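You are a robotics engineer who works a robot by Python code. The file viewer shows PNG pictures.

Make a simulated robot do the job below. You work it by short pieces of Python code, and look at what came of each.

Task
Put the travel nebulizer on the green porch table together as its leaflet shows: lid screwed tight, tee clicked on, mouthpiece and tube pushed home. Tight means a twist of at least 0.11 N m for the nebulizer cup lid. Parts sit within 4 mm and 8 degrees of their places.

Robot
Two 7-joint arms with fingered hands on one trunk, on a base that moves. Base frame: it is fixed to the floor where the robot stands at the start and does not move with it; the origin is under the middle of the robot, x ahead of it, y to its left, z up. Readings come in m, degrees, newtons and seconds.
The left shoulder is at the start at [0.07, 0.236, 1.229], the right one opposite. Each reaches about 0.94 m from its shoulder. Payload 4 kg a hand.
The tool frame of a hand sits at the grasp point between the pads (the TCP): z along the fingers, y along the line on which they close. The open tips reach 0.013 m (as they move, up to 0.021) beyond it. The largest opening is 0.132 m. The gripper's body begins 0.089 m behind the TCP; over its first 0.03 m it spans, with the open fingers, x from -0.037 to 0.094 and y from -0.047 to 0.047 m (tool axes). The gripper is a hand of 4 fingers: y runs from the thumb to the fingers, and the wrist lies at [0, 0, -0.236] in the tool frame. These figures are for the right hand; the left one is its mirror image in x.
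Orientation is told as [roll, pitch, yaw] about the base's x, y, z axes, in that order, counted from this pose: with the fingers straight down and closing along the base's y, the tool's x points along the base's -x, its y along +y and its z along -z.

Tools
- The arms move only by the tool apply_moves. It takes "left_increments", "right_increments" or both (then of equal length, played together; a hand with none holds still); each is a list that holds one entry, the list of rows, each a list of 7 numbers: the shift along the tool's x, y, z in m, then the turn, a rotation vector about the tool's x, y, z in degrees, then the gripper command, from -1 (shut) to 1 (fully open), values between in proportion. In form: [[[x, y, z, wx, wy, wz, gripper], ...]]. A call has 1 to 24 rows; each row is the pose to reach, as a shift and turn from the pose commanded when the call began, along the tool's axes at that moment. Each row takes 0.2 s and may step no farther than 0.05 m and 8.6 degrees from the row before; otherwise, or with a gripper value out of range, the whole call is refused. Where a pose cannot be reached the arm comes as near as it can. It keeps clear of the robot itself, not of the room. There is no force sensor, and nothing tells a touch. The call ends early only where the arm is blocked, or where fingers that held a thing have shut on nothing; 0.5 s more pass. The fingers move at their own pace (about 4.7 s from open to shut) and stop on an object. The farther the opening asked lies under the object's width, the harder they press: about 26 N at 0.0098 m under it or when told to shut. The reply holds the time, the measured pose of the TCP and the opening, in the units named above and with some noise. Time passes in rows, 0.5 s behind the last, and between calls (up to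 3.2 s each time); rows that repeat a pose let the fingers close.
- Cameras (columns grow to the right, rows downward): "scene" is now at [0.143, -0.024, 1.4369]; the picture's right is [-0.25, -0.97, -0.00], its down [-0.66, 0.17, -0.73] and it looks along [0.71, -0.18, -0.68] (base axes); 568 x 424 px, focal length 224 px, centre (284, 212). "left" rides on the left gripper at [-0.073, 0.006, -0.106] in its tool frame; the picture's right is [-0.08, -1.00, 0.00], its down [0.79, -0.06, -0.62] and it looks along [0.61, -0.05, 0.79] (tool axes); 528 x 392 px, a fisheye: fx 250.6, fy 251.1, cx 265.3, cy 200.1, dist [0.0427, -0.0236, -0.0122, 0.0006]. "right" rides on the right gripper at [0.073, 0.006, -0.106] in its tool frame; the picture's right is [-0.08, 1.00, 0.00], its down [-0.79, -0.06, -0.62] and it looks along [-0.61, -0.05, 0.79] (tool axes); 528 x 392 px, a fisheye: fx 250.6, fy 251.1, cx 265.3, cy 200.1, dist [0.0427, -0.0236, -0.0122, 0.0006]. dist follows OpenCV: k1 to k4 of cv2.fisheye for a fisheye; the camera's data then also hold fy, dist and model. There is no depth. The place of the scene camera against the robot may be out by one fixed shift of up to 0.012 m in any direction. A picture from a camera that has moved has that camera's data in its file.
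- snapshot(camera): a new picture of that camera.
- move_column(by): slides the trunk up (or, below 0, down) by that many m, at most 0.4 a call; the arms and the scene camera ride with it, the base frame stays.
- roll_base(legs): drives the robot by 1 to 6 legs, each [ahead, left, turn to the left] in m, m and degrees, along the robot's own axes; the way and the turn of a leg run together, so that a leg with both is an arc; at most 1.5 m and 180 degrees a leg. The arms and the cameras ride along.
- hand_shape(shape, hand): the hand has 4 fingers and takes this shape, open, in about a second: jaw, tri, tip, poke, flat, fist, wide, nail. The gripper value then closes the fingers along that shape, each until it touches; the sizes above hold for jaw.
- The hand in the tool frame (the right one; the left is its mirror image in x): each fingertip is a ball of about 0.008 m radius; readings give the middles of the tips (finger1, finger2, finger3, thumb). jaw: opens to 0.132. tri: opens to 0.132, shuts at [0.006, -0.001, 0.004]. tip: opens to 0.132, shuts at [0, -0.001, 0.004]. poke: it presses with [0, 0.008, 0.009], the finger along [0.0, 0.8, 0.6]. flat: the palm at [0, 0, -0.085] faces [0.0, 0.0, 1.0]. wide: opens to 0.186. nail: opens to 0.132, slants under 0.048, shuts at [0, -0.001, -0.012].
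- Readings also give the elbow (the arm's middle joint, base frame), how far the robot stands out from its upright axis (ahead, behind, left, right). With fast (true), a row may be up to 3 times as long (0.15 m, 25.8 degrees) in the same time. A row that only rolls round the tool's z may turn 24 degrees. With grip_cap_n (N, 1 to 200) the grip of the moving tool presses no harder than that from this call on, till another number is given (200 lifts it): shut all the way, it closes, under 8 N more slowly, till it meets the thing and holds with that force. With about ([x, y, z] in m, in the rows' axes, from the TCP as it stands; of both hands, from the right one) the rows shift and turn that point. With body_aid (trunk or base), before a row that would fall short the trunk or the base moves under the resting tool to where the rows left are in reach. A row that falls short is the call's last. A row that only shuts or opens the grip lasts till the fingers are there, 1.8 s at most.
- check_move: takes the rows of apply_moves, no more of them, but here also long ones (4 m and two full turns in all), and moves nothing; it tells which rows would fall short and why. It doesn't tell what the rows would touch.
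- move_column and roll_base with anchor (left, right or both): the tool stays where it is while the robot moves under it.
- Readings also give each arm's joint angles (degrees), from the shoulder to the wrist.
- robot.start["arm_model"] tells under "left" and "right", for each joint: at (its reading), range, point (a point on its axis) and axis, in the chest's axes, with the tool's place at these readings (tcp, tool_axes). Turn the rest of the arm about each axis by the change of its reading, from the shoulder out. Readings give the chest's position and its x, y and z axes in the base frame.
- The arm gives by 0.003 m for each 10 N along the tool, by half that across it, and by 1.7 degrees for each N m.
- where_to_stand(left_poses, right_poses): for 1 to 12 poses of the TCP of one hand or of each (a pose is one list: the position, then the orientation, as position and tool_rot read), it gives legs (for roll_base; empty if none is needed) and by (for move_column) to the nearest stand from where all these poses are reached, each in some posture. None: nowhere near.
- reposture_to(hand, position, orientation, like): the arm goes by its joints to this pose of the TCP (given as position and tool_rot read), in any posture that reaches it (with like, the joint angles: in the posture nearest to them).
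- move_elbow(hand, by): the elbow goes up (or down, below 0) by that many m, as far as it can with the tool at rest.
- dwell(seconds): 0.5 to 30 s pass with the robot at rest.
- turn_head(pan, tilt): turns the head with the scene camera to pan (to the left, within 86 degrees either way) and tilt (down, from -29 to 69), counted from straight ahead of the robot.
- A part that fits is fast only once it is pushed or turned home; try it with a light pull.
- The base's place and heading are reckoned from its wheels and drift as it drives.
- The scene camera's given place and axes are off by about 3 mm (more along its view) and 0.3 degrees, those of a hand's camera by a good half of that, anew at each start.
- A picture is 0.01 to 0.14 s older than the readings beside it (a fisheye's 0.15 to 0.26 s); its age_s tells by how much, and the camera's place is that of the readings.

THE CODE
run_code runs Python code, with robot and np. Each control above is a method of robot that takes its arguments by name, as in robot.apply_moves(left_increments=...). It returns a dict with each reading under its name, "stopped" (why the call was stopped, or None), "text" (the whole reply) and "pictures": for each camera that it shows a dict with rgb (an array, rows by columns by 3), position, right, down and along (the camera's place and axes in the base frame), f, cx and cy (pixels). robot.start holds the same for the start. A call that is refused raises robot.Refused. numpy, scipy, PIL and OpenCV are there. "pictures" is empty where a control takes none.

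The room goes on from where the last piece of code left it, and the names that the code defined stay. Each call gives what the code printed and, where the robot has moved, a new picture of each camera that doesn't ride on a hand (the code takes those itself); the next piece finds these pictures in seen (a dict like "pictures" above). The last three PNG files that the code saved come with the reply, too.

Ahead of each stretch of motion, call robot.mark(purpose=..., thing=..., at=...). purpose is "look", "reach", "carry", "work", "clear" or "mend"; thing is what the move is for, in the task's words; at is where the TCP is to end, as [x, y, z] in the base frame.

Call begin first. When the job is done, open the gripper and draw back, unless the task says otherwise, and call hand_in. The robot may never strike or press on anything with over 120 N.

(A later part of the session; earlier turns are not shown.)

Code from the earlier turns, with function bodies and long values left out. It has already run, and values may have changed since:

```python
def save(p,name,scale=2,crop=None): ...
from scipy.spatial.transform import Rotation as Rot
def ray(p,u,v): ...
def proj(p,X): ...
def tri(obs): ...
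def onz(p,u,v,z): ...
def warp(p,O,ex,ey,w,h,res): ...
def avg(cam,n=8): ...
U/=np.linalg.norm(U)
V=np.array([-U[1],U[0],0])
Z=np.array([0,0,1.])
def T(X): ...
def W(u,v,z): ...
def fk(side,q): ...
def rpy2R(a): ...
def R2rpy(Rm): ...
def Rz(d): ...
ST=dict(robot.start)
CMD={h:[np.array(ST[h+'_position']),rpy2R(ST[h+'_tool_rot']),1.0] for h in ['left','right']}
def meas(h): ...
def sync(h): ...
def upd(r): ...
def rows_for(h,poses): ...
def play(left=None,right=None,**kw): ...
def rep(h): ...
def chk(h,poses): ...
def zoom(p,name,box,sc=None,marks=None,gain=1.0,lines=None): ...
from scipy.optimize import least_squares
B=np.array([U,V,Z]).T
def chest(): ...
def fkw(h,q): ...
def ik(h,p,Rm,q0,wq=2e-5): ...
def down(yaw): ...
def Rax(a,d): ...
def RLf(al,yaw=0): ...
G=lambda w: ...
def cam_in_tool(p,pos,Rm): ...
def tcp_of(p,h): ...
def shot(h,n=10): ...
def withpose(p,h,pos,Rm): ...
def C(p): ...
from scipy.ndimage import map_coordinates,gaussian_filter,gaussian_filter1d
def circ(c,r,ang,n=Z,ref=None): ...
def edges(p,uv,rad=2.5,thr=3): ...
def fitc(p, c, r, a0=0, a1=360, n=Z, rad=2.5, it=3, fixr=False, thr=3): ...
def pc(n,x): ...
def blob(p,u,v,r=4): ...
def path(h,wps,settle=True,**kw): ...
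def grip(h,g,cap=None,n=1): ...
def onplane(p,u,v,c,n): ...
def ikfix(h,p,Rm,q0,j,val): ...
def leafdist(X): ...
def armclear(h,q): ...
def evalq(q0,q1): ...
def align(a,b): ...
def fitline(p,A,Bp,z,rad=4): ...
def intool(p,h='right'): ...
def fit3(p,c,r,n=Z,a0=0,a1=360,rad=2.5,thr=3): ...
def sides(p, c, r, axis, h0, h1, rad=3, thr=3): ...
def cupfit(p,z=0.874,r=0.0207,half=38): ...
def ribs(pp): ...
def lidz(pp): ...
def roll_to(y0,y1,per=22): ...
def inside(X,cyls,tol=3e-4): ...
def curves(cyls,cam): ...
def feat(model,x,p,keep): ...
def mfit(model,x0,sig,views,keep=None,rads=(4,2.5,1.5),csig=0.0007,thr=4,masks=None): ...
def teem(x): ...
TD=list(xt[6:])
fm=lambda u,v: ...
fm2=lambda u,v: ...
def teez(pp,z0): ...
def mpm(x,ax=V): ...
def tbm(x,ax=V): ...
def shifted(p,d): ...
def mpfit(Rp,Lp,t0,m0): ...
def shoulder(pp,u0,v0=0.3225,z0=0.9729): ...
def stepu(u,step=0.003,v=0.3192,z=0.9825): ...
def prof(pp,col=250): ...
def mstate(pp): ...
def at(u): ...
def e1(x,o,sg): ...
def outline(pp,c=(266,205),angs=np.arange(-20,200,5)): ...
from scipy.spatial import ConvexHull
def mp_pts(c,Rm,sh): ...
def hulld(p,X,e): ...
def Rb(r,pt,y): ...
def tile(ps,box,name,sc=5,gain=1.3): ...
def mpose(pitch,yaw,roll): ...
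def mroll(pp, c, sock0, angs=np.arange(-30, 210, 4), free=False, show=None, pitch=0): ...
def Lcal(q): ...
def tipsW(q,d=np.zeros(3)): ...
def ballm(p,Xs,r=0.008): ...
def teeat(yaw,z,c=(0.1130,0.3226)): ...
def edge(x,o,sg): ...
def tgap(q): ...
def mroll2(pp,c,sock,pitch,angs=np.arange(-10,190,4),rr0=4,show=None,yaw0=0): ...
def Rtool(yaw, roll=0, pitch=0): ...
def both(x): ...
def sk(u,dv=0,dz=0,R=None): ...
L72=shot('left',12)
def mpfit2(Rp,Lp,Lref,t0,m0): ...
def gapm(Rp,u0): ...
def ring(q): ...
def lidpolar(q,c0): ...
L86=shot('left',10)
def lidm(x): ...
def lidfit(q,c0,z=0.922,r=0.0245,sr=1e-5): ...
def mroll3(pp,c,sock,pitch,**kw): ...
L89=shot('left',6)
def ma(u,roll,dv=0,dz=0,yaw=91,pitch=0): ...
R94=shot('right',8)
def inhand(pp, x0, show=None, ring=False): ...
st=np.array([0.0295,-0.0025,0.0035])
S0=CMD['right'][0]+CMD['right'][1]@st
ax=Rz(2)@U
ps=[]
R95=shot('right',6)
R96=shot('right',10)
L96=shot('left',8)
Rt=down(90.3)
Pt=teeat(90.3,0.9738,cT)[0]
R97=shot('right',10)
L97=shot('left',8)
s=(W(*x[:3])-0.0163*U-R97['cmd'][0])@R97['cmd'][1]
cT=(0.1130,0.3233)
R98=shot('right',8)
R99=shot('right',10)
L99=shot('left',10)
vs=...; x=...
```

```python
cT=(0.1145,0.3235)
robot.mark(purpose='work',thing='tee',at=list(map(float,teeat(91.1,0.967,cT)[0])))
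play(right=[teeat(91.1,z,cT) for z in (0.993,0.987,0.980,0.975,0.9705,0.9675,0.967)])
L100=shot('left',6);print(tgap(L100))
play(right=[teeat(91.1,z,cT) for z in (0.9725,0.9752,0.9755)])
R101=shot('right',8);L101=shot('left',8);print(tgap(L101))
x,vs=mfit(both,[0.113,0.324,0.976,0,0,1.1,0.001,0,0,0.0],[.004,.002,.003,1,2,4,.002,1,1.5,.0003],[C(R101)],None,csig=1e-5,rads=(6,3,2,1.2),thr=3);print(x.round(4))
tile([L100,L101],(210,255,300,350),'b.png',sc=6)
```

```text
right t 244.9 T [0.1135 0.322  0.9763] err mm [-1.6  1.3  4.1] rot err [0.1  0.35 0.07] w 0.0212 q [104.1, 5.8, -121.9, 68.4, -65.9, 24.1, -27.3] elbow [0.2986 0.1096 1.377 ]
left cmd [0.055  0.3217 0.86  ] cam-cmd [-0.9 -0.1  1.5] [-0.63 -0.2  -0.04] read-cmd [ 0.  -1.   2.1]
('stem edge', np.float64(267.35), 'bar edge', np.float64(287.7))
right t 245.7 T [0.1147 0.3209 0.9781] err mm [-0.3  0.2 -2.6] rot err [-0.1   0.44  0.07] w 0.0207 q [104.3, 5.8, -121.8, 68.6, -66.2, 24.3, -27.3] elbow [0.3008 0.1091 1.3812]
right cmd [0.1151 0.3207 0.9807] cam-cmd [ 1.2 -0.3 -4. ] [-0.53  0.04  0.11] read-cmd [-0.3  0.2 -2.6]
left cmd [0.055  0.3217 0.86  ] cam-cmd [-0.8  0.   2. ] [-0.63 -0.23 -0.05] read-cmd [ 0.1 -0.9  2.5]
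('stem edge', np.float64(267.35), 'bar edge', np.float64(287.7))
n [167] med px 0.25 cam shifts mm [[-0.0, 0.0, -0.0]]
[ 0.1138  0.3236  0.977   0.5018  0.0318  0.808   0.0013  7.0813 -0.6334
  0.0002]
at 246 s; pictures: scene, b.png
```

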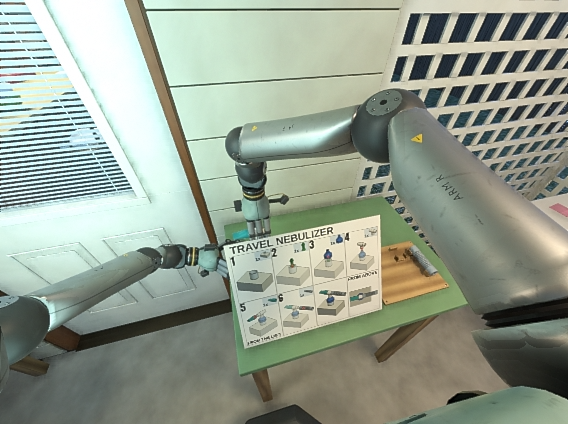

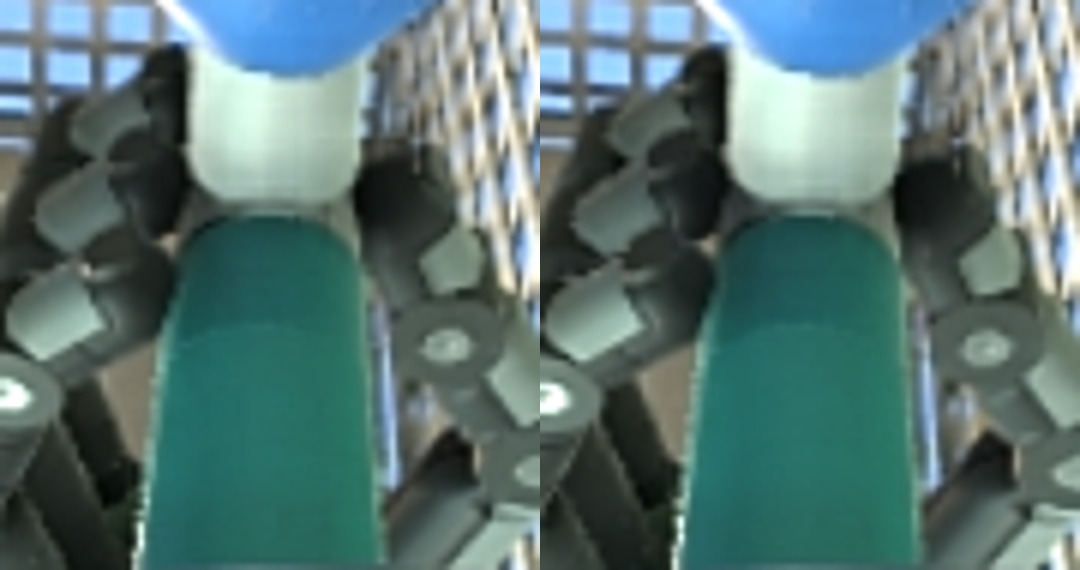

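```python
n0=teeat(91.1,0.9722,cT);g_=G(0.040)
robot.mark(purpose='clear',thing='tee',at=list(map(float,W(0.11,0.323,1.015))))
play(right=[n0,(n0[0],n0[1],g_)])
R102=shot('right',6);L102=shot('left',8);print(tgap(L102),ring(L102))
Ph=W(0.105,0.324,1.018)
ps=[(n0[0]+0.008*Z,down(91),1),(n0[0]+0.022*Z,down(88),1),((n0[0]+0.03*Z+Ph)/2,down(80),1),(Ph,down(72),1),(Ph,down(54),1),(Ph,down(31),1),(Ph,down(8),1),(Ph,down(-10),1)]
play(right=ps)
upd(robot.hand_shape(shape='tip',hand='right'));CMD['right'][2]=1;rep('right');print(ST['right_fingertips'])
Rg=Rtool(-89,5,0);Pg=W(0.0845,0.3228,0.9732)-Rg@np.array([0,-0.002,0.005])
ps=path('right',[(Pg+0.022*Z,Rg,G(0.040))],rstep=8.3)
chk('right',ps+[(Pg,Rg,-1),(Pg-0.03*U,Rg,-1)])
robot.mark(purpose='reach',thing='mouthpiece',at=list(map(float,Pg)))
play(right=ps)
R103=shot('right',10);L103=shot('left',8);print(tgap(L103),ring(L103))
zoom(R103,'r.png',(0,0,528,392),sc=2)
```

```text
right t 247.2 T [0.1153 0.3213 0.9763] err mm [ 0.3  0.6 -1.1] rot err [-0.12  0.29  0.07] w 0.0394 q [104.2, 5.9, -121.9, 68.6, -66.1, 24.1, -27.4] elbow [0.2954 0.1073 1.3783]
right cmd [0.1151 0.3207 0.9774] cam-cmd [ 1.7  1.  -1. ] [-0.29  0.3   0.14] read-cmd [ 0.3  0.6 -1.1]
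left cmd [0.055  0.3217 0.86  ] cam-cmd [-0.8  0.   1.5] [-0.64 -0.19 -0.03] read-cmd [ 0.1 -1.   2. ]
('stem edge', np.float64(267.55), 'bar edge', np.float64(287.9)) (np.float64(288.1), np.float64(307.25), np.float64(19.15))
right t 249.3 T [0.1063 0.3244 1.0179] err mm [ 1.3  0.4 -0.1] rot err [ 0.08  0.27 -0.23] w 0.132 q [106.0, 5.2, -117.3, 66.4, -72.2, 24.7, 71.5] elbow [0.2946 0.1043 1.3908]
right t 250.2 T [0.1063 0.3244 1.0181] err mm [1.3 0.4 0.1] rot err [-0.01  0.22 -0.03] w 0.132 q [106.0, 5.2, -117.3, 66.4, -72.2, 24.7, 71.3] elbow [0.2946 0.1043 1.3908]
[[0.0229, 0.0981, -0.0083], [-0.0002, 0.0739, 0.0059], [-0.0227, 0.101, -0.0107], [0.0, -0.0764, 0.0044]]
every row is in reach
right fingertips at the last pose, as now bent (base frame): [[0.727, 0.126, 0.977], [0.722, 0.092, 0.966], [0.758, 0.092, 0.979], [0.607, -0.003, 0.981]]
right t 253.1 T [0.0846 0.3269 1.0001] err mm [0.1 1.7 0.1] rot err [ 0.18  0.41 -0.13] w 0.0391 q [102.5, -3.2, -121.3, 52.1, -74.6, 33.5, 144.0] elbow [0.2455 0.1064 1.3678]
right cmd [0.0845 0.3252 1.    ] cam-cmd [0.2 1.6 0.1] [-0.27  0.39 -0.04] read-cmd [0.1 1.7 0.1]
left cmd [0.055  0.3217 0.86  ] cam-cmd [-0.8  0.   1.4] [-0.64 -0.21 -0.03] read-cmd [ 0.  -0.9  2. ]
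('stem edge', np.float64(267.35), 'bar edge', np.float64(287.95)) (np.float64(288.1), np.float64(307.05), np.float64(18.95))
at 253 s; pictures: scene, r.png
```

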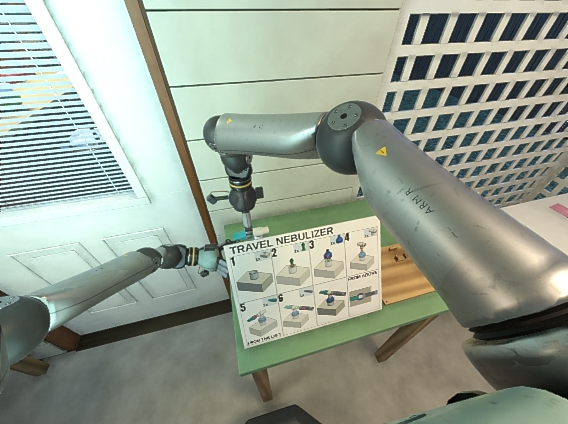

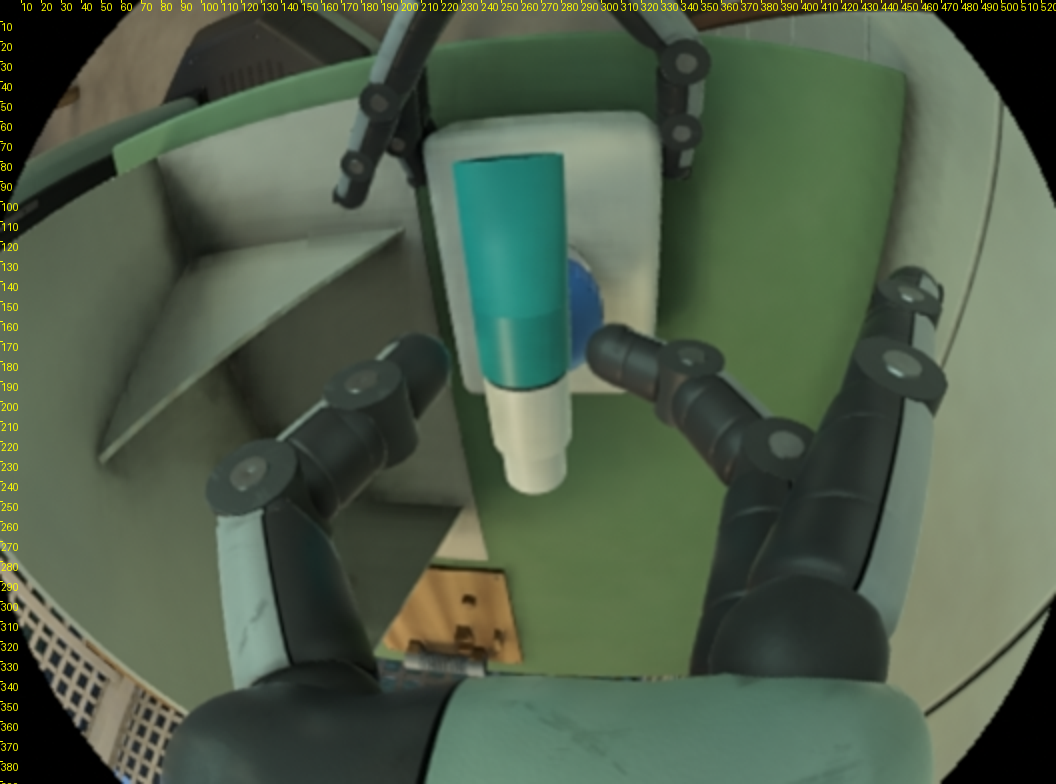

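```python
x,vs=mfit(both,[0.1135,0.3235,0.974,0,0,1,0.002,0,0,0.0],[.004,.002,.003,1,2,4,.002,1,1.5,.0003],[C(R102)],None,csig=1e-5,rads=(6,3,2,1.2),thr=3);print(x.round(4))
s=(W(*x[:3])-0.016*U-R102['cmd'][0])@R102['cmd'][1]
r=mroll3(R102,(270,262),s*[1,-1,-1],-2.2,show='c.png')
def mworld(pp,x0,sig=(.003,.003,.002,1,2,10),show=None,box=(205,60,315,215),pose=None):
    # mouthpiece (tip toward -u) in the table frame, from its outline, seen from the tip's side
    p=C(pp) if pose is None else pose;a=pp['rgb'].astype(float);g=(a[...,1]+a[...,2])/2-a[...,0];sig=np.array(sig)
    t=np.linspace(0,2*np.pi,90,endpoint=False);r0=np.c_[np.zeros(90),0.0144*np.cos(t),0.0144*np.sin(t)]
    def pts(y):
        c=W(*y[:3]);Rm=mpose(*y[3:6]);return np.vstack([mp_pts(c,Rm,(0.0612,0.0144,0.008,2.4)),c+r0@Rm.T])
    y=np.array(x0,float)
    for rad in (7,4,2,1.5):
        uv=proj(p,pts(y));h=ConvexHull(uv);v=uv[np.r_[h.vertices,h.vertices[0]]];s=np.r_[0,np.cumsum(np.linalg.norm(np.diff(v,axis=0),axis=1))];q=np.arange(0,s[-1],2.);c=np.c_[np.interp(q,s,v[:,0]),np.interp(q,s,v[:,1])]
        tn=np.gradient(c,axis=0);n=np.c_[tn[:,1],-tn[:,0]];n/=np.linalg.norm(n,axis=1)[:,None];n*=np.sign(((c-c.mean(0))*n).sum(1))[:,None]
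        ss=np.arange(-rad-2,rad+2.01,.1);xy=c[:,None]+ss[None,:,None]*n[:,None];d=gaussian_filter1d(map_coordinates(g,[xy[...,1],xy[...,0]],order=1),6,axis=1,order=1)[:,20:-20];i=d.argmin(1)
        ok=(i>0)&(i<d.shape[1]-1)&(d.min(1)<-1.2);e=(c+ss[20+i][:,None]*n)[ok]
        s_=least_squares(lambda z:np.r_[hulld(p,pts(z),e)/0.5,(z-np.array(x0))/sig],y,x_scale=sig,loss='soft_l1');y=s_.x
    print('sock',y[:3].round(4),'pitch,yaw,roll',y[3:].round(1),'n',len(e),'cost',round(s_.cost,1))
    if show: zoom(p,show,box,gain=1.3,marks=pts(y))
    return y
mworld(R103,[0.098,0.3225,0.9735,-2.2,1,-10],show='a.png')
```

```text
n [168] med px 0.22 cam shifts mm [[0.0, 0.0, 0.0]]
[ 0.1116  0.323   0.9737  0.1587  0.0337  0.6213  0.001   5.316   0.5198
 -0.    ]
yaw,roll,L,a,b [ 0.3789 -6.9231  0.0608  0.0148  0.0082] 15.8
sock [0.0979 0.3204 0.9768] pitch,yaw,roll [ -4.    1.5 -16.5] n 126 cost 20.7
at 253 s; pictures: c.png, a.png
```

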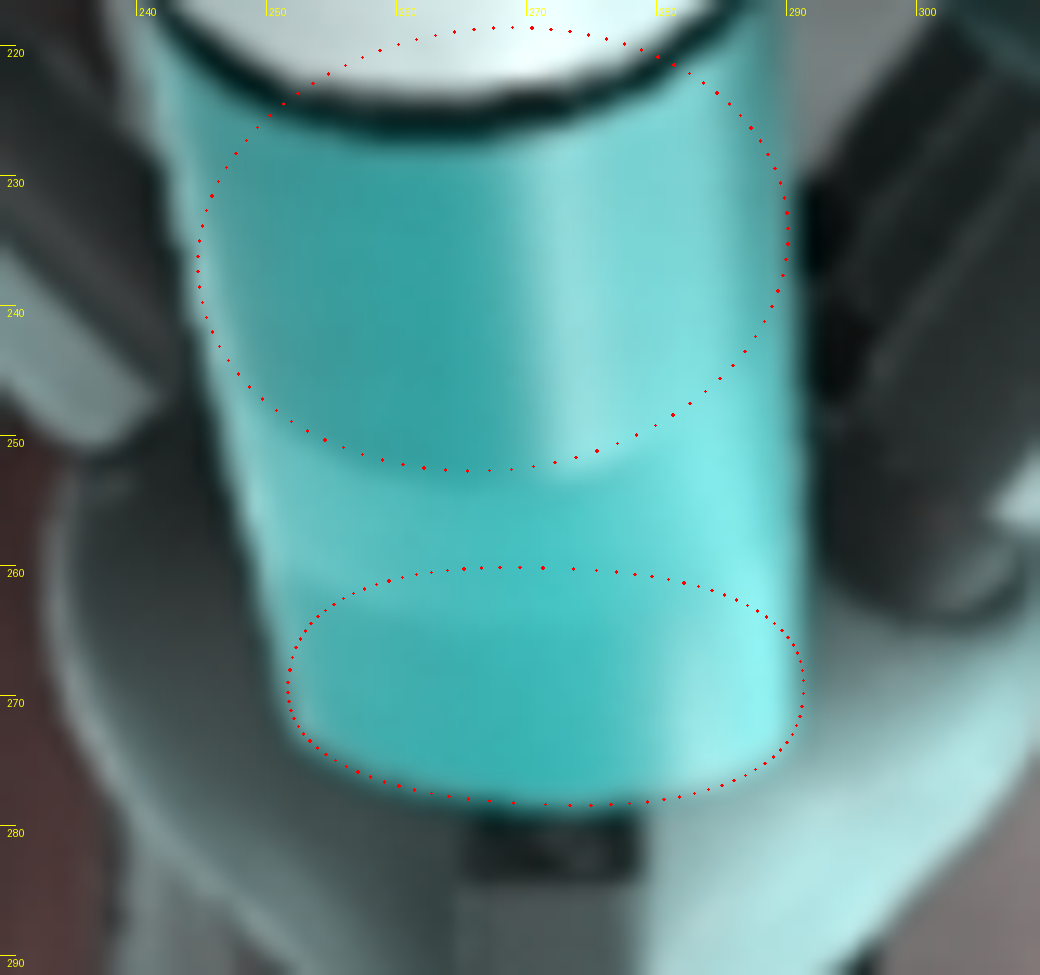

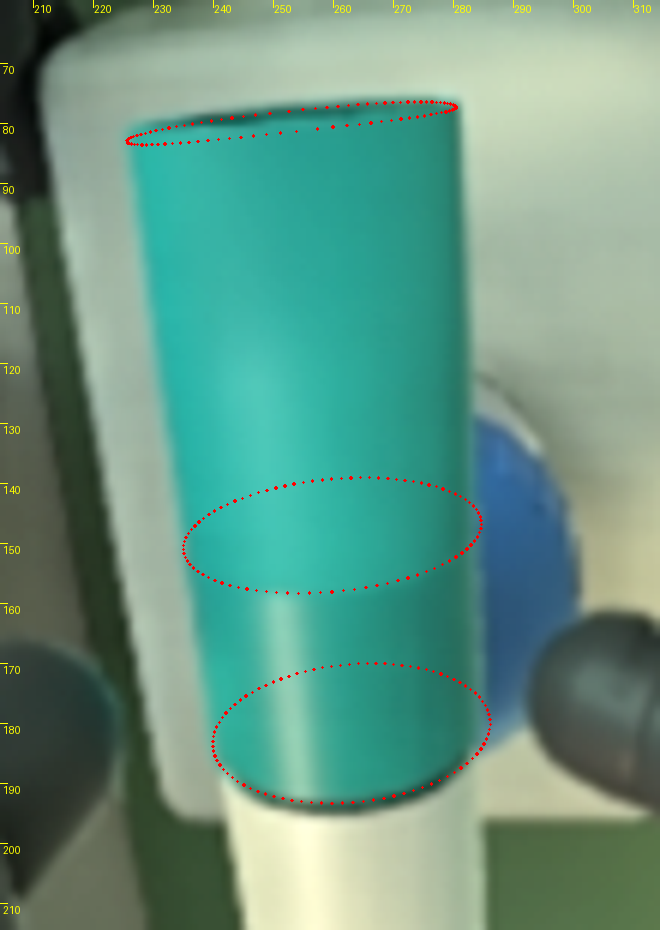

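```python
Rg=Rtool(-89.2,4,0);Pg=W(0.0848,0.3237,0.9790)
play(right=[(Pg+h*Z,Rg,G(0.036)) for h in (0.015,0.006,0.0005,0)])
R104=shot('right',10);L104=shot('left',8);print(tgap(L104),ring(L104),ST['right_fingertips'])
mworld(R104,[0.098,0.321,0.974,-2.2,1,-8],show='a.png',box=(190,60,335,225))
zoom(Lcal(L104),'b.png',(200,255,310,350),gain=1.4,marks=np.vstack([ballm(Lcal(L104),tipsW(R104)[[1,3]])]+[W(u,0.3225,0.9712) for u in (0.081,0.091,0.101)]))
```

```text
right t 254.4 T [0.0846 0.3249 0.9772] err mm [-0.2  1.2 -1.8] rot err [ 0.03  0.28 -0.33] w 0.0356 q [100.5, -2.2, -120.3, 53.9, -73.0, 29.7, 146.1] elbow [0.2526 0.1072 1.3561]
right cmd [0.0848 0.3237 0.979 ] cam-cmd [-0.6  2.5 -1.5] [-0.38  0.07 -0.21] read-cmd [-0.2  1.2 -1.8]
left cmd [0.055  0.3217 0.86  ] cam-cmd [-0.8  0.   1.5] [-0.64 -0.21 -0.03] read-cmd [ 0.  -0.9  2. ]
('stem edge', np.float64(267.35), 'bar edge', np.float64(287.95)) (np.float64(288.1), np.float64(307.0), np.float64(18.9)) [[0.0237, 0.1005, -0.0108], [-0.0002, 0.0263, 0.0051], [-0.0225, 0.1028, -0.0122], [-0.0001, -0.028, 0.0041]]
sock [0.0978 0.3202 0.9757] pitch,yaw,roll [ -1.    0.9 -24.9] n 135 cost 21.3
at 254 s; pictures: scene, a.png, b.png
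```

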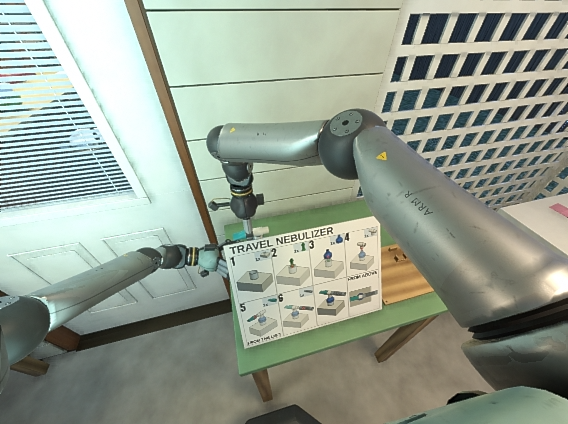

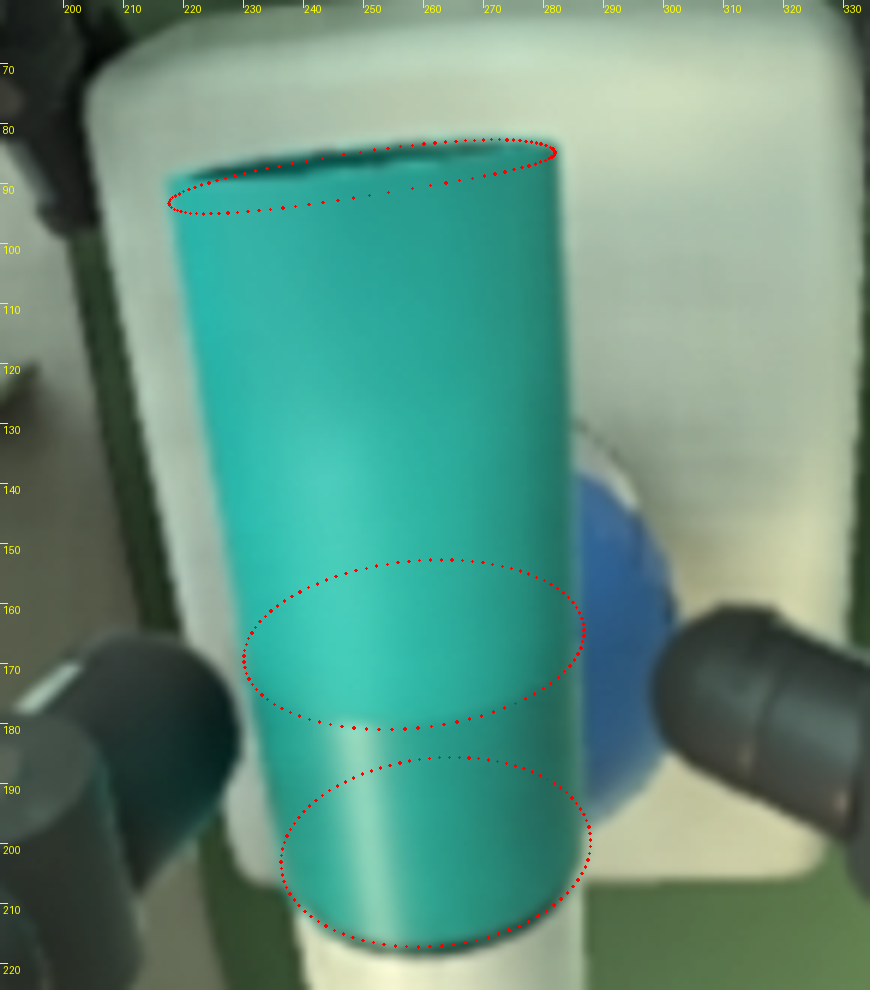

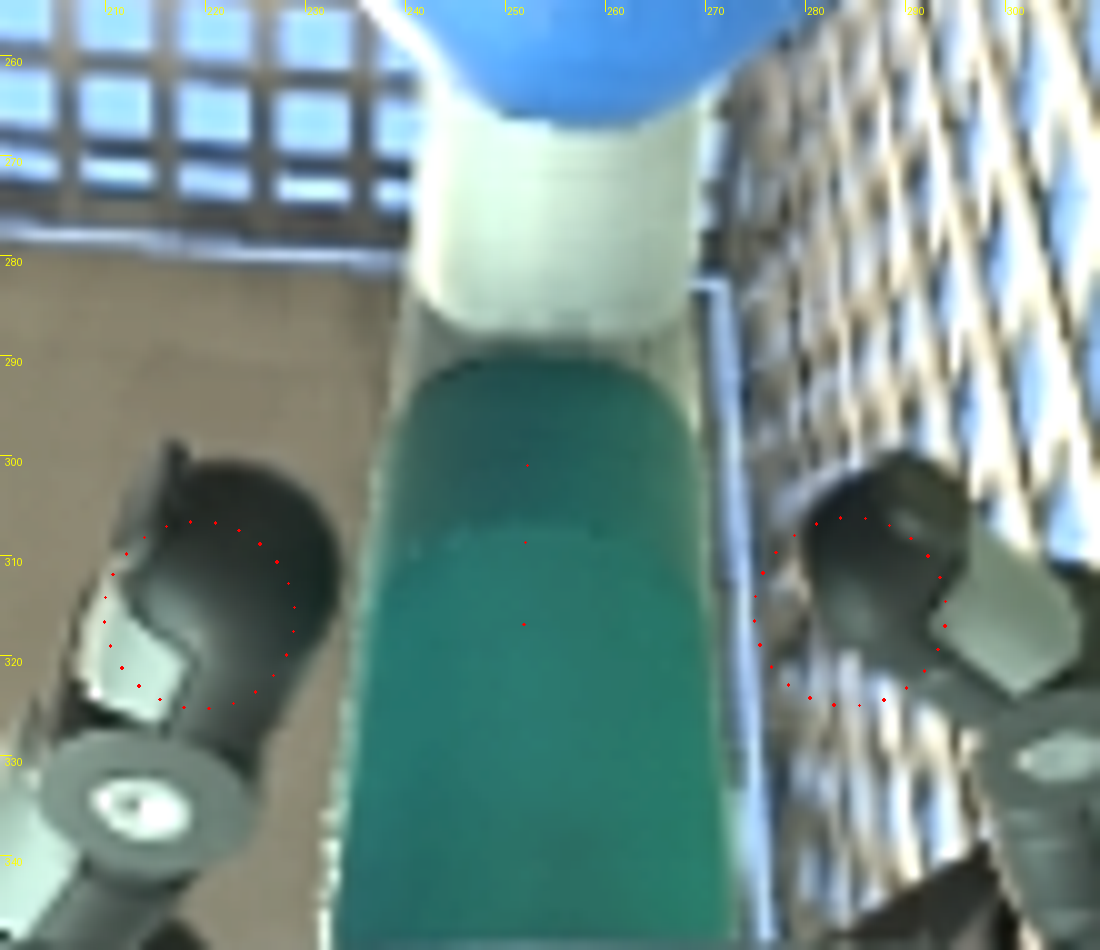

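```python
Pg=Pg-0.0018*V+0.0015*Z
play(right=[(Pg,Rg,G(0.032))])
R105=shot('right',6);L105=shot('left',6)
play(right=[(Pg,Rg,-1)],grip_cap_n=10)
R106=shot('right',8);L106=shot('left',8);print(tgap(L106),ring(L106),ST['right_fingertips'])
tile([R104,R105,R106],(200,70,320,260),'a.png',sc=4)
tile([L104,L105,L106],(205,255,305,350),'b.png',sc=5)
```

```text
right t 255.1 T [0.083  0.3233 0.9797] err mm [-1.8  1.4 -0.8] rot err [-0.25  0.31 -0.23] w 0.0319 q [100.7, -1.8, -119.9, 54.8, -73.1, 29.3, 146.5] elbow [0.2498 0.108  1.3567]
right cmd [0.0848 0.3219 0.9805] cam-cmd [-0.2  1.6 -1.3] [-0.38  0.07 -0.31] read-cmd [-1.8  1.4 -0.8]
left cmd [0.055  0.3217 0.86  ] cam-cmd [-0.8  0.   1.5] [-0.64 -0.21 -0.03] read-cmd [ 0.1 -1.   2. ]
right t 256.4 T [0.0832 0.3231 0.9795] err mm [-1.6  1.2 -1. ] rot err [-0.13  0.15 -0.33] w 0.0247 q [100.7, -1.7, -119.8, 54.9, -73.1, 29.3, 146.5] elbow [0.2522 0.1097 1.3589]
right cmd [0.0848 0.3219 0.9805] cam-cmd [ 0.1  1.3 -1.6] [-0.41  0.07 -0.33] read-cmd [-1.6  1.2 -1. ]
left cmd [0.055  0.3217 0.86  ] cam-cmd [-0.8  0.   1.5] [-0.64 -0.21 -0.03] read-cmd [ 0.1 -1.   2. ]
('stem edge', np.float64(267.55), 'bar edge', np.float64(287.75)) (np.float64(287.8), np.float64(307.65), np.float64(19.85)) [[0.0232, 0.0923, -0.0037], [0.0003, 0.0201, 0.005], [-0.0232, 0.09, -0.0027], [0.0001, -0.0208, 0.0029]]
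at 256 s; pictures: scene, a.png, b.png
```

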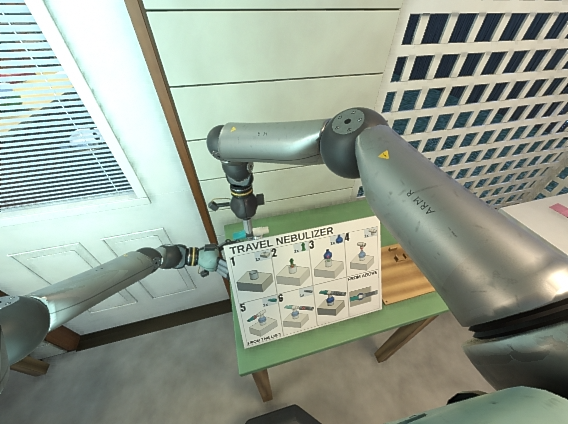

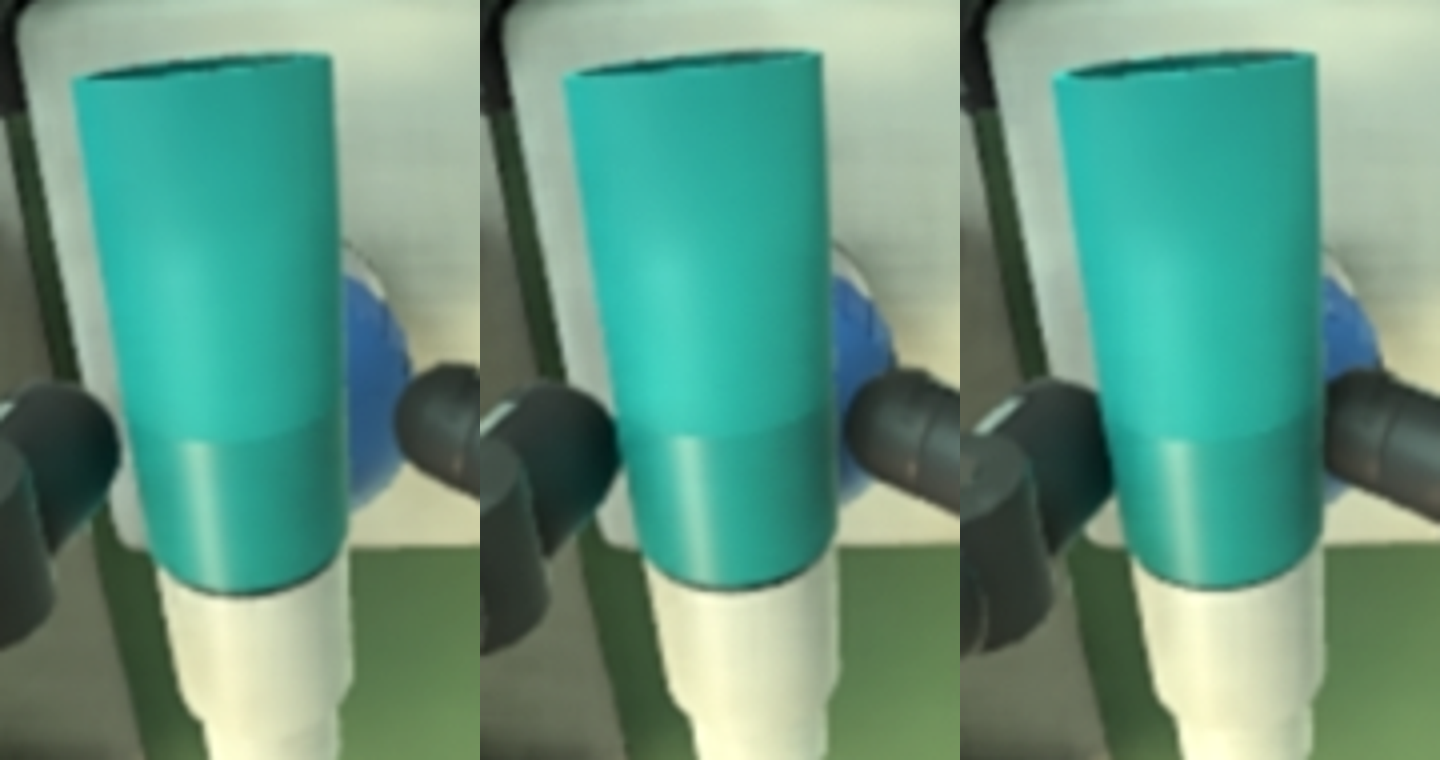

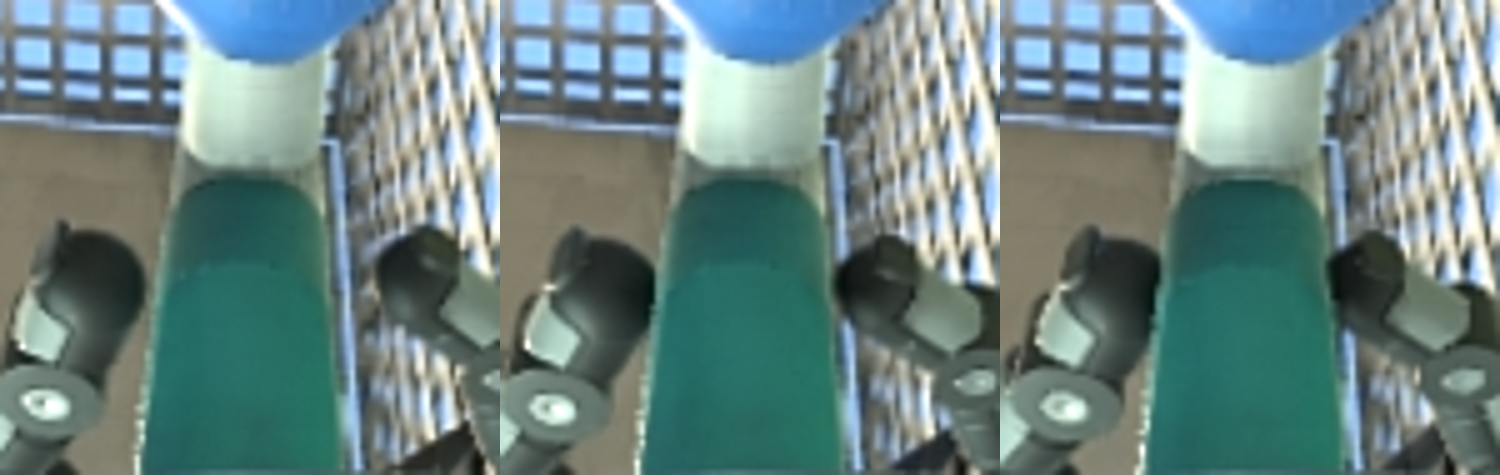

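```python
ax=Rz(0.8)@U
robot.mark(purpose='mend',thing='mouthpiece',at=list(map(float,Pg-0.032*ax)))
play(right=[(Pg-d*ax,Rg,-1) for d in (0.002,0.005,0.008)])
R107=shot('right',6);L107=shot('left',6);print(tgap(L107),ring(L107))
tile([R106,R107],(200,70,320,260),'a.png',sc=4)
tile([L106,L107],(205,255,305,350),'b.png',sc=6)
def slit(pp,y,show=None):
    p=C(pp);a=pp['rgb'].astype(float)[...,1];t=np.linspace(0,2*np.pi,180,endpoint=False)
    def model(roll):
        X=W(*y[:3])+np.c_[np.full(180,-0.0612),0.012*np.cos(t),0.005*np.sin(t)]@mpose(y[3],y[4],roll).T;return proj(p,X)
    m=model(0);c=m.mean(0);xs=np.arange(int(c[0])-20,int(c[0])+22);cy=[]
    for x_ in xs:
        y0=c[1]-0.09*(x_-c[0]);ys=np.arange(y0-7,y0+7,.1);v=gaussian_filter1d(map_coordinates(a,[ys,np.full_like(ys,x_)],order=1),5);i=v.argmin();d=np.gradient(v);cy.append(ys[i+d[i:i+45].argmax()])
    k=np.polyfit(xs-c[0],cy,2)[1]
    def ks(roll):
        m=model(roll);m=m[:90];o=np.argsort(m[:,0]);return np.polyfit(xs-c[0],np.interp(xs,m[o,0],m[o,1]),2)[1]
    rs=np.arange(-30,31,1.);kk=np.array([ks(r) for r in rs]);print('slope',round(k,4),'roll',rs[np.abs(kk-k).argmin()],'per deg',round(kk[31]-kk[30],4))
for q,u in ((R104,0.098),(R105,0.098),(R106,0.098),(R107,0.090)):
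    y=mworld(q,[u,0.3205,0.975,-1,1,-8],sig=(.003,.003,.002,1,2,.5));slit(q,y)
```

```text
right t 257.5 T [0.0764 0.3225 0.9788] err mm [-0.4  0.7 -1.7] rot err [-0.18  0.37 -0.33] w 0.0241 q [100.5, -3.1, -119.9, 53.4, -73.4, 29.8, 146.5] elbow [0.2462 0.1099 1.3579]
right cmd [0.0768 0.3218 0.9805] cam-cmd [-0.5  1.7 -1.8] [-0.36 -0.1  -0.28] read-cmd [-0.4  0.7 -1.7]
left cmd [0.055  0.3217 0.86  ] cam-cmd [-0.8  0.   1.4] [-0.64 -0.21 -0.03] read-cmd [ 0.1 -1.   2. ]
('stem edge', np.float64(267.35), 'bar edge', np.float64(287.6)) (np.float64(287.6), np.float64(313.25), np.float64(25.65))
sock [0.0976 0.3205 0.9766] pitch,yaw,roll [-3.6  1.7 -8.1] n 138 cost 29.5
slope -0.1032 roll -4.0 per deg 0.0022
sock [0.0975 0.3199 0.9774] pitch,yaw,roll [-4.   1.8 -7.9] n 140 cost 34.5
slope -0.0916 roll 1.0 per deg 0.0021
sock [0.0974 0.3207 0.9768] pitch,yaw,roll [-1.5  1.  -7.8] n 132 cost 30.3
slope -0.0888 roll -5.0 per deg 0.0028
sock [0.0894 0.321  0.9767] pitch,yaw,roll [-2.5  1.1 -8. ] n 139 cost 21.6
slope -0.0852 roll -3.0 per deg 0.0025
at 257 s; pictures: scene, a.png, b.png
```

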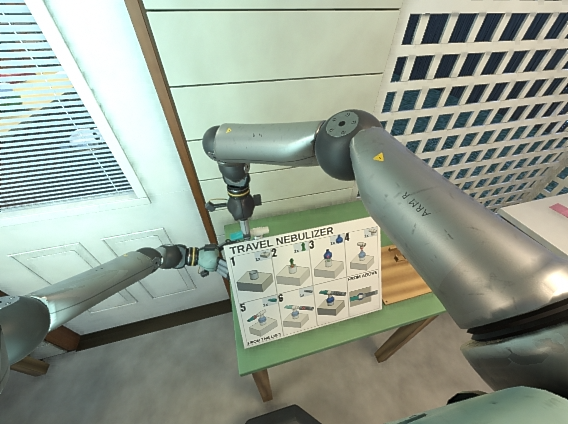

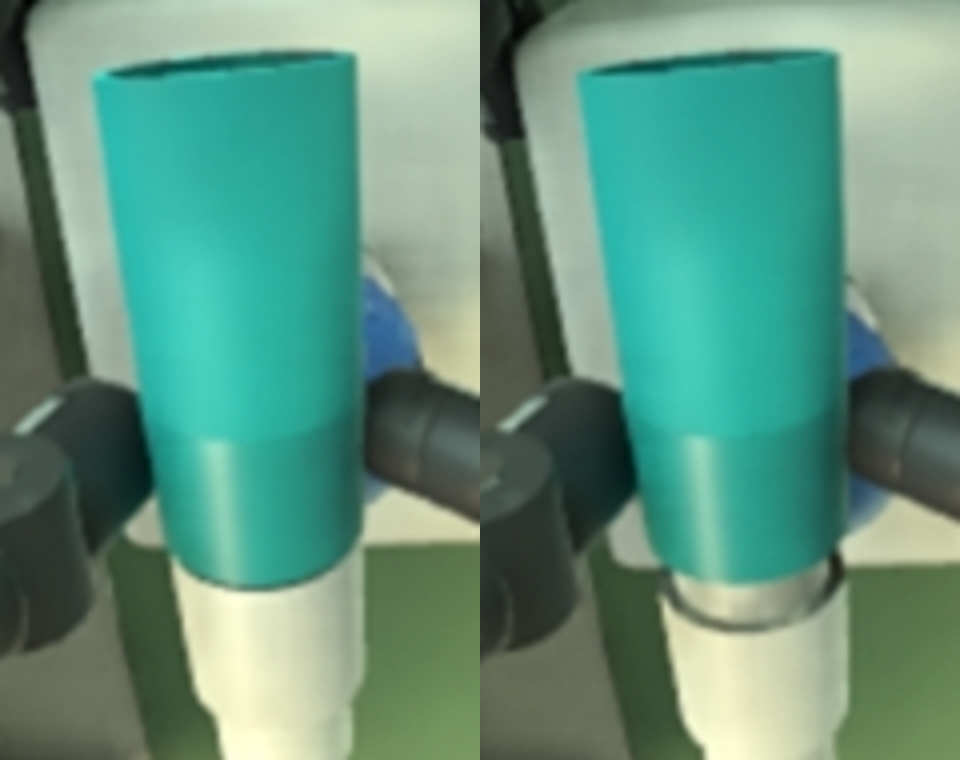

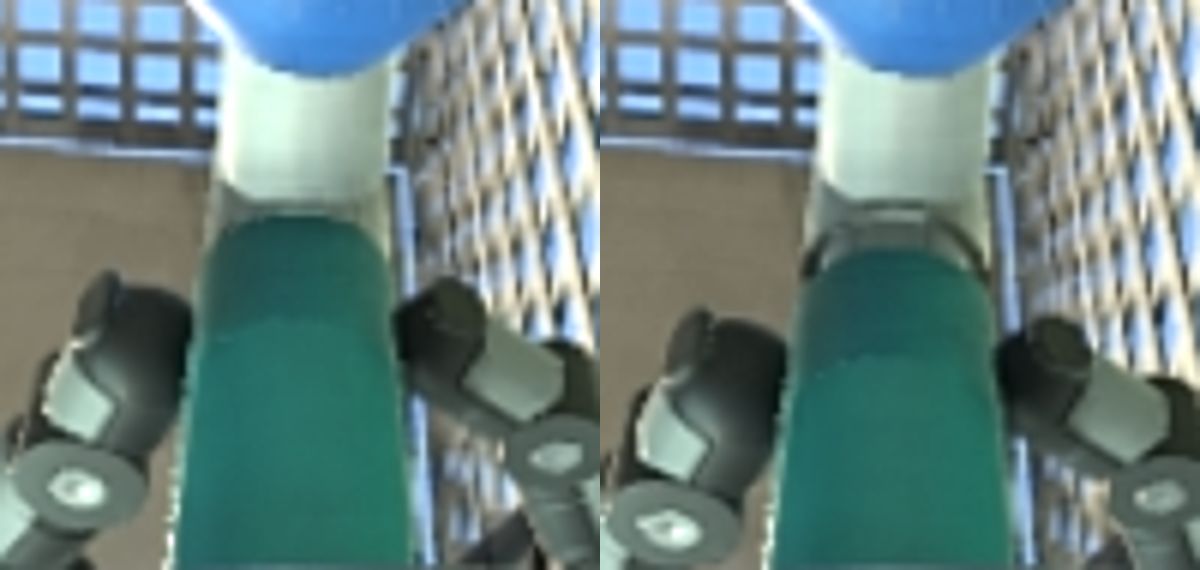

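```python
offP=np.array([0,-0.002,0.0045]);A0=Pg+Rg@offP;Rn=Rtool(-89.2,-2.5,0)
def mq(d,dv=0,dz=0,R=None):
    R=Rn if R is None else R
    return (A0+d*ax+dv*V+dz*Z-R@offP,R,-1)
play(right=[mq(-0.013,R=Rg),mq(-0.020,R=Rg),mq(-0.028,R=Rg),mq(-0.035,R=Rtool(-89.2,2,0)),mq(-0.037,R=Rtool(-89.2,-1,0)),mq(-0.033),mq(-0.027),mq(-0.0243),mq(-0.024)],grip_cap_n=14)
R108=shot('right',10);L108=shot('left',10);print(tgap(L108))
y=mworld(R108,[0.074,0.3205,0.976,-1,1,-1],sig=(.003,.003,.002,1,2,.5));slit(R108,y)
tile([R107,R108],(200,70,320,290),'a.png',sc=4)
tile([L72,L108],(205,255,305,350),'b.png',sc=7)
```

```text
right t 259.4 T [0.0605 0.3209 0.9804] err mm [-0.3 -0.2 -0.3] rot err [-0.1   0.44 -0.23] w 0.0241 q [101.9, 0.2, -116.7, 64.4, -69.4, 20.0, 155.0] elbow [0.2655 0.1084 1.3664]
right cmd [0.0608 0.3211 0.9807] cam-cmd [-1.5 -0.1 -1.1] [-0.48  0.18 -0.2 ] read-cmd [-0.3 -0.2 -0.3]
left cmd [0.055  0.3217 0.86  ] cam-cmd [-0.8  0.   1.5] [-0.65 -0.2  -0.03] read-cmd [ 0.1 -1.   2. ]
('stem edge', np.float64(267.6), 'bar edge', np.float64(287.6))
sock [0.0727 0.3207 0.9785] pitch,yaw,roll [-3.7  0.7 -1. ] n 128 cost 34.2
slope -0.0936 roll -1.0 per deg 0.0021
at 259 s; pictures: scene, a.png, b.png
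```

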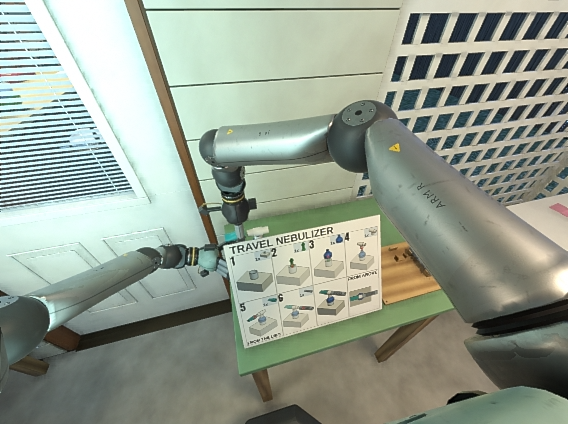

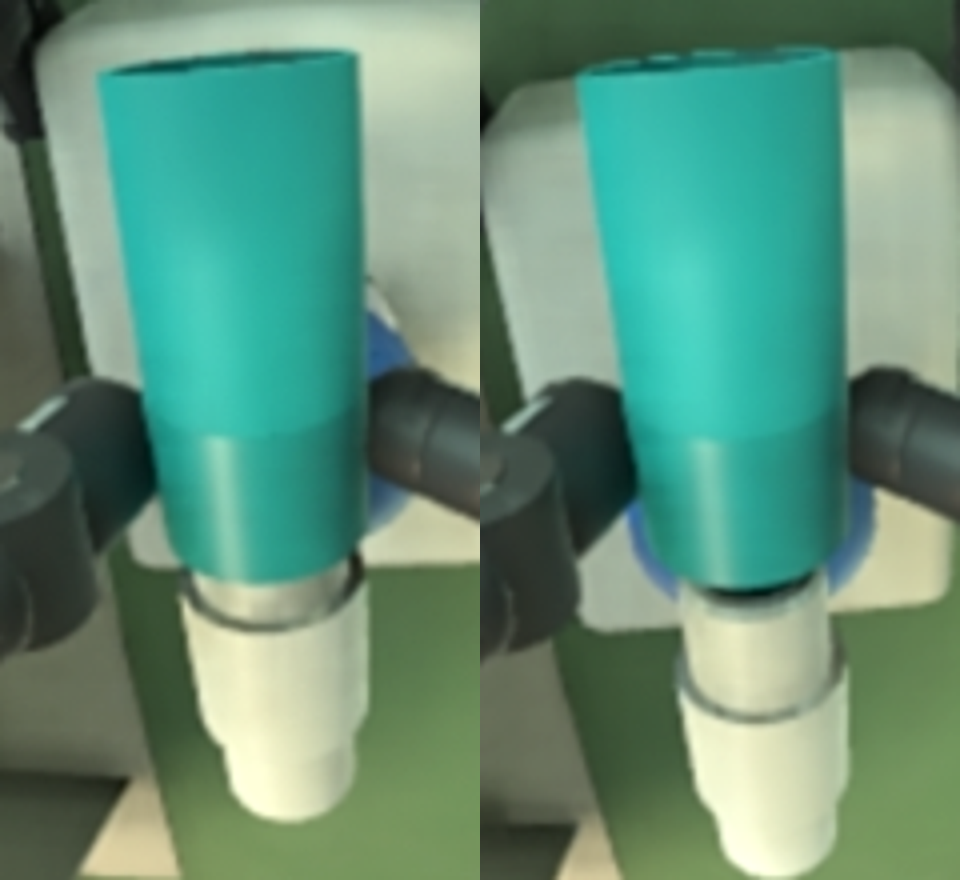

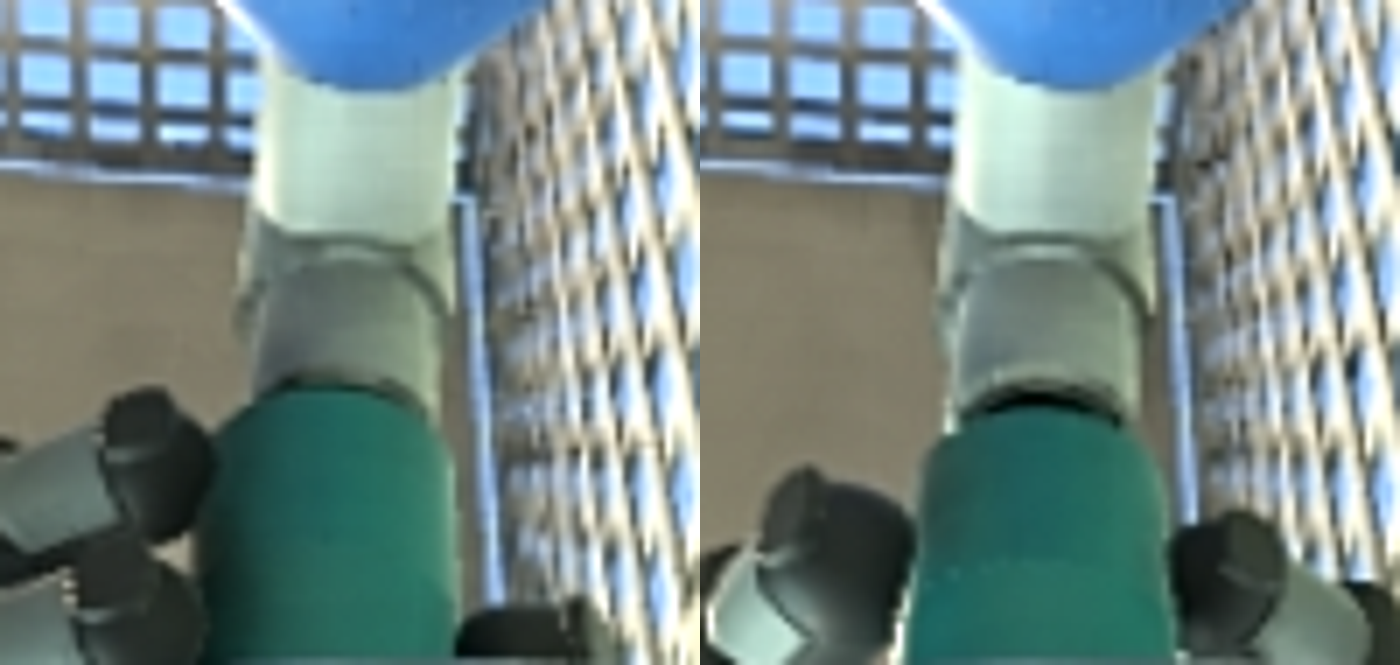

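```python
def both2(x):
    t=teem(list(x[:3])+[0,x[4],x[3]]+TD);c,a=t[0][0],t[0][1]
    Rm=Rot.from_rotvec(B@np.radians([0,x[8],x[9]])).as_matrix()
    s=c-a*(TD[2]+x[5])+x[6]*V+x[7]*Z
    return t+[(s,-Rm@a,0.0144,0,0.022)]
def st2(Rp,Lp,gap,show=True):
    x,vs=mfit(both2,[0.1135,0.3212,0.9755,0.8,0,gap,0,0,0,0],[.003,.003,.003,1,.5,.004,.002,.002,2,2],[C(Rp),shifted(Lcal(Lp),B@np.array([-0.001,-0.001,0.004]))],None,csig=0.001,rads=(4,2.5,1.5,1.2),thr=3)
    print('tee',x[:5].round(4),'gap,dv,dz',(x[5:8]*1e3).round(1),'pitch,yaw',x[8:].round(1))
    if show: zoom(vs[0][0],'a.png',(215,150,305,295),gain=1.1,marks=vs[0][1]);zoom(vs[1][0],'b.png',(215,255,295,350),gain=1.2,marks=vs[1][1])
    return x
st2(R104,L104,0.002,False);st2(R107,L107,0.0095,False);x=st2(R108,L108,0.027)
```

```text
n [129, 109] med px 0.23 cam shifts mm [[-1.4, 1.5, -1.1], [2.4, -2.3, 2.3]]
tee [0.1131 0.3216 0.9736 0.9887 0.1781] gap,dv,dz [1.7 0.5 2.1] pitch,yaw [-4.9  0.2]
n [160, 125] med px 0.25 cam shifts mm [[-0.6, 1.1, -0.8], [0.7, -1.3, 1.2]]
tee [0.1134 0.3219 0.9743 1.113  0.1094] gap,dv,dz [9.8 0.4 0.9] pitch,yaw [-1.9  0.4]
n [183, 144] med px 0.22 cam shifts mm [[-1.8, 1.3, -0.2], [1.1, -1.0, 0.3]]
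tee [0.1158 0.3223 0.9746 1.1636 0.2276] gap,dv,dz [29.8  0.5  1.8] pitch,yaw [-1.5 -0. ]
at 259 s; pictures: a.png, b.png
```

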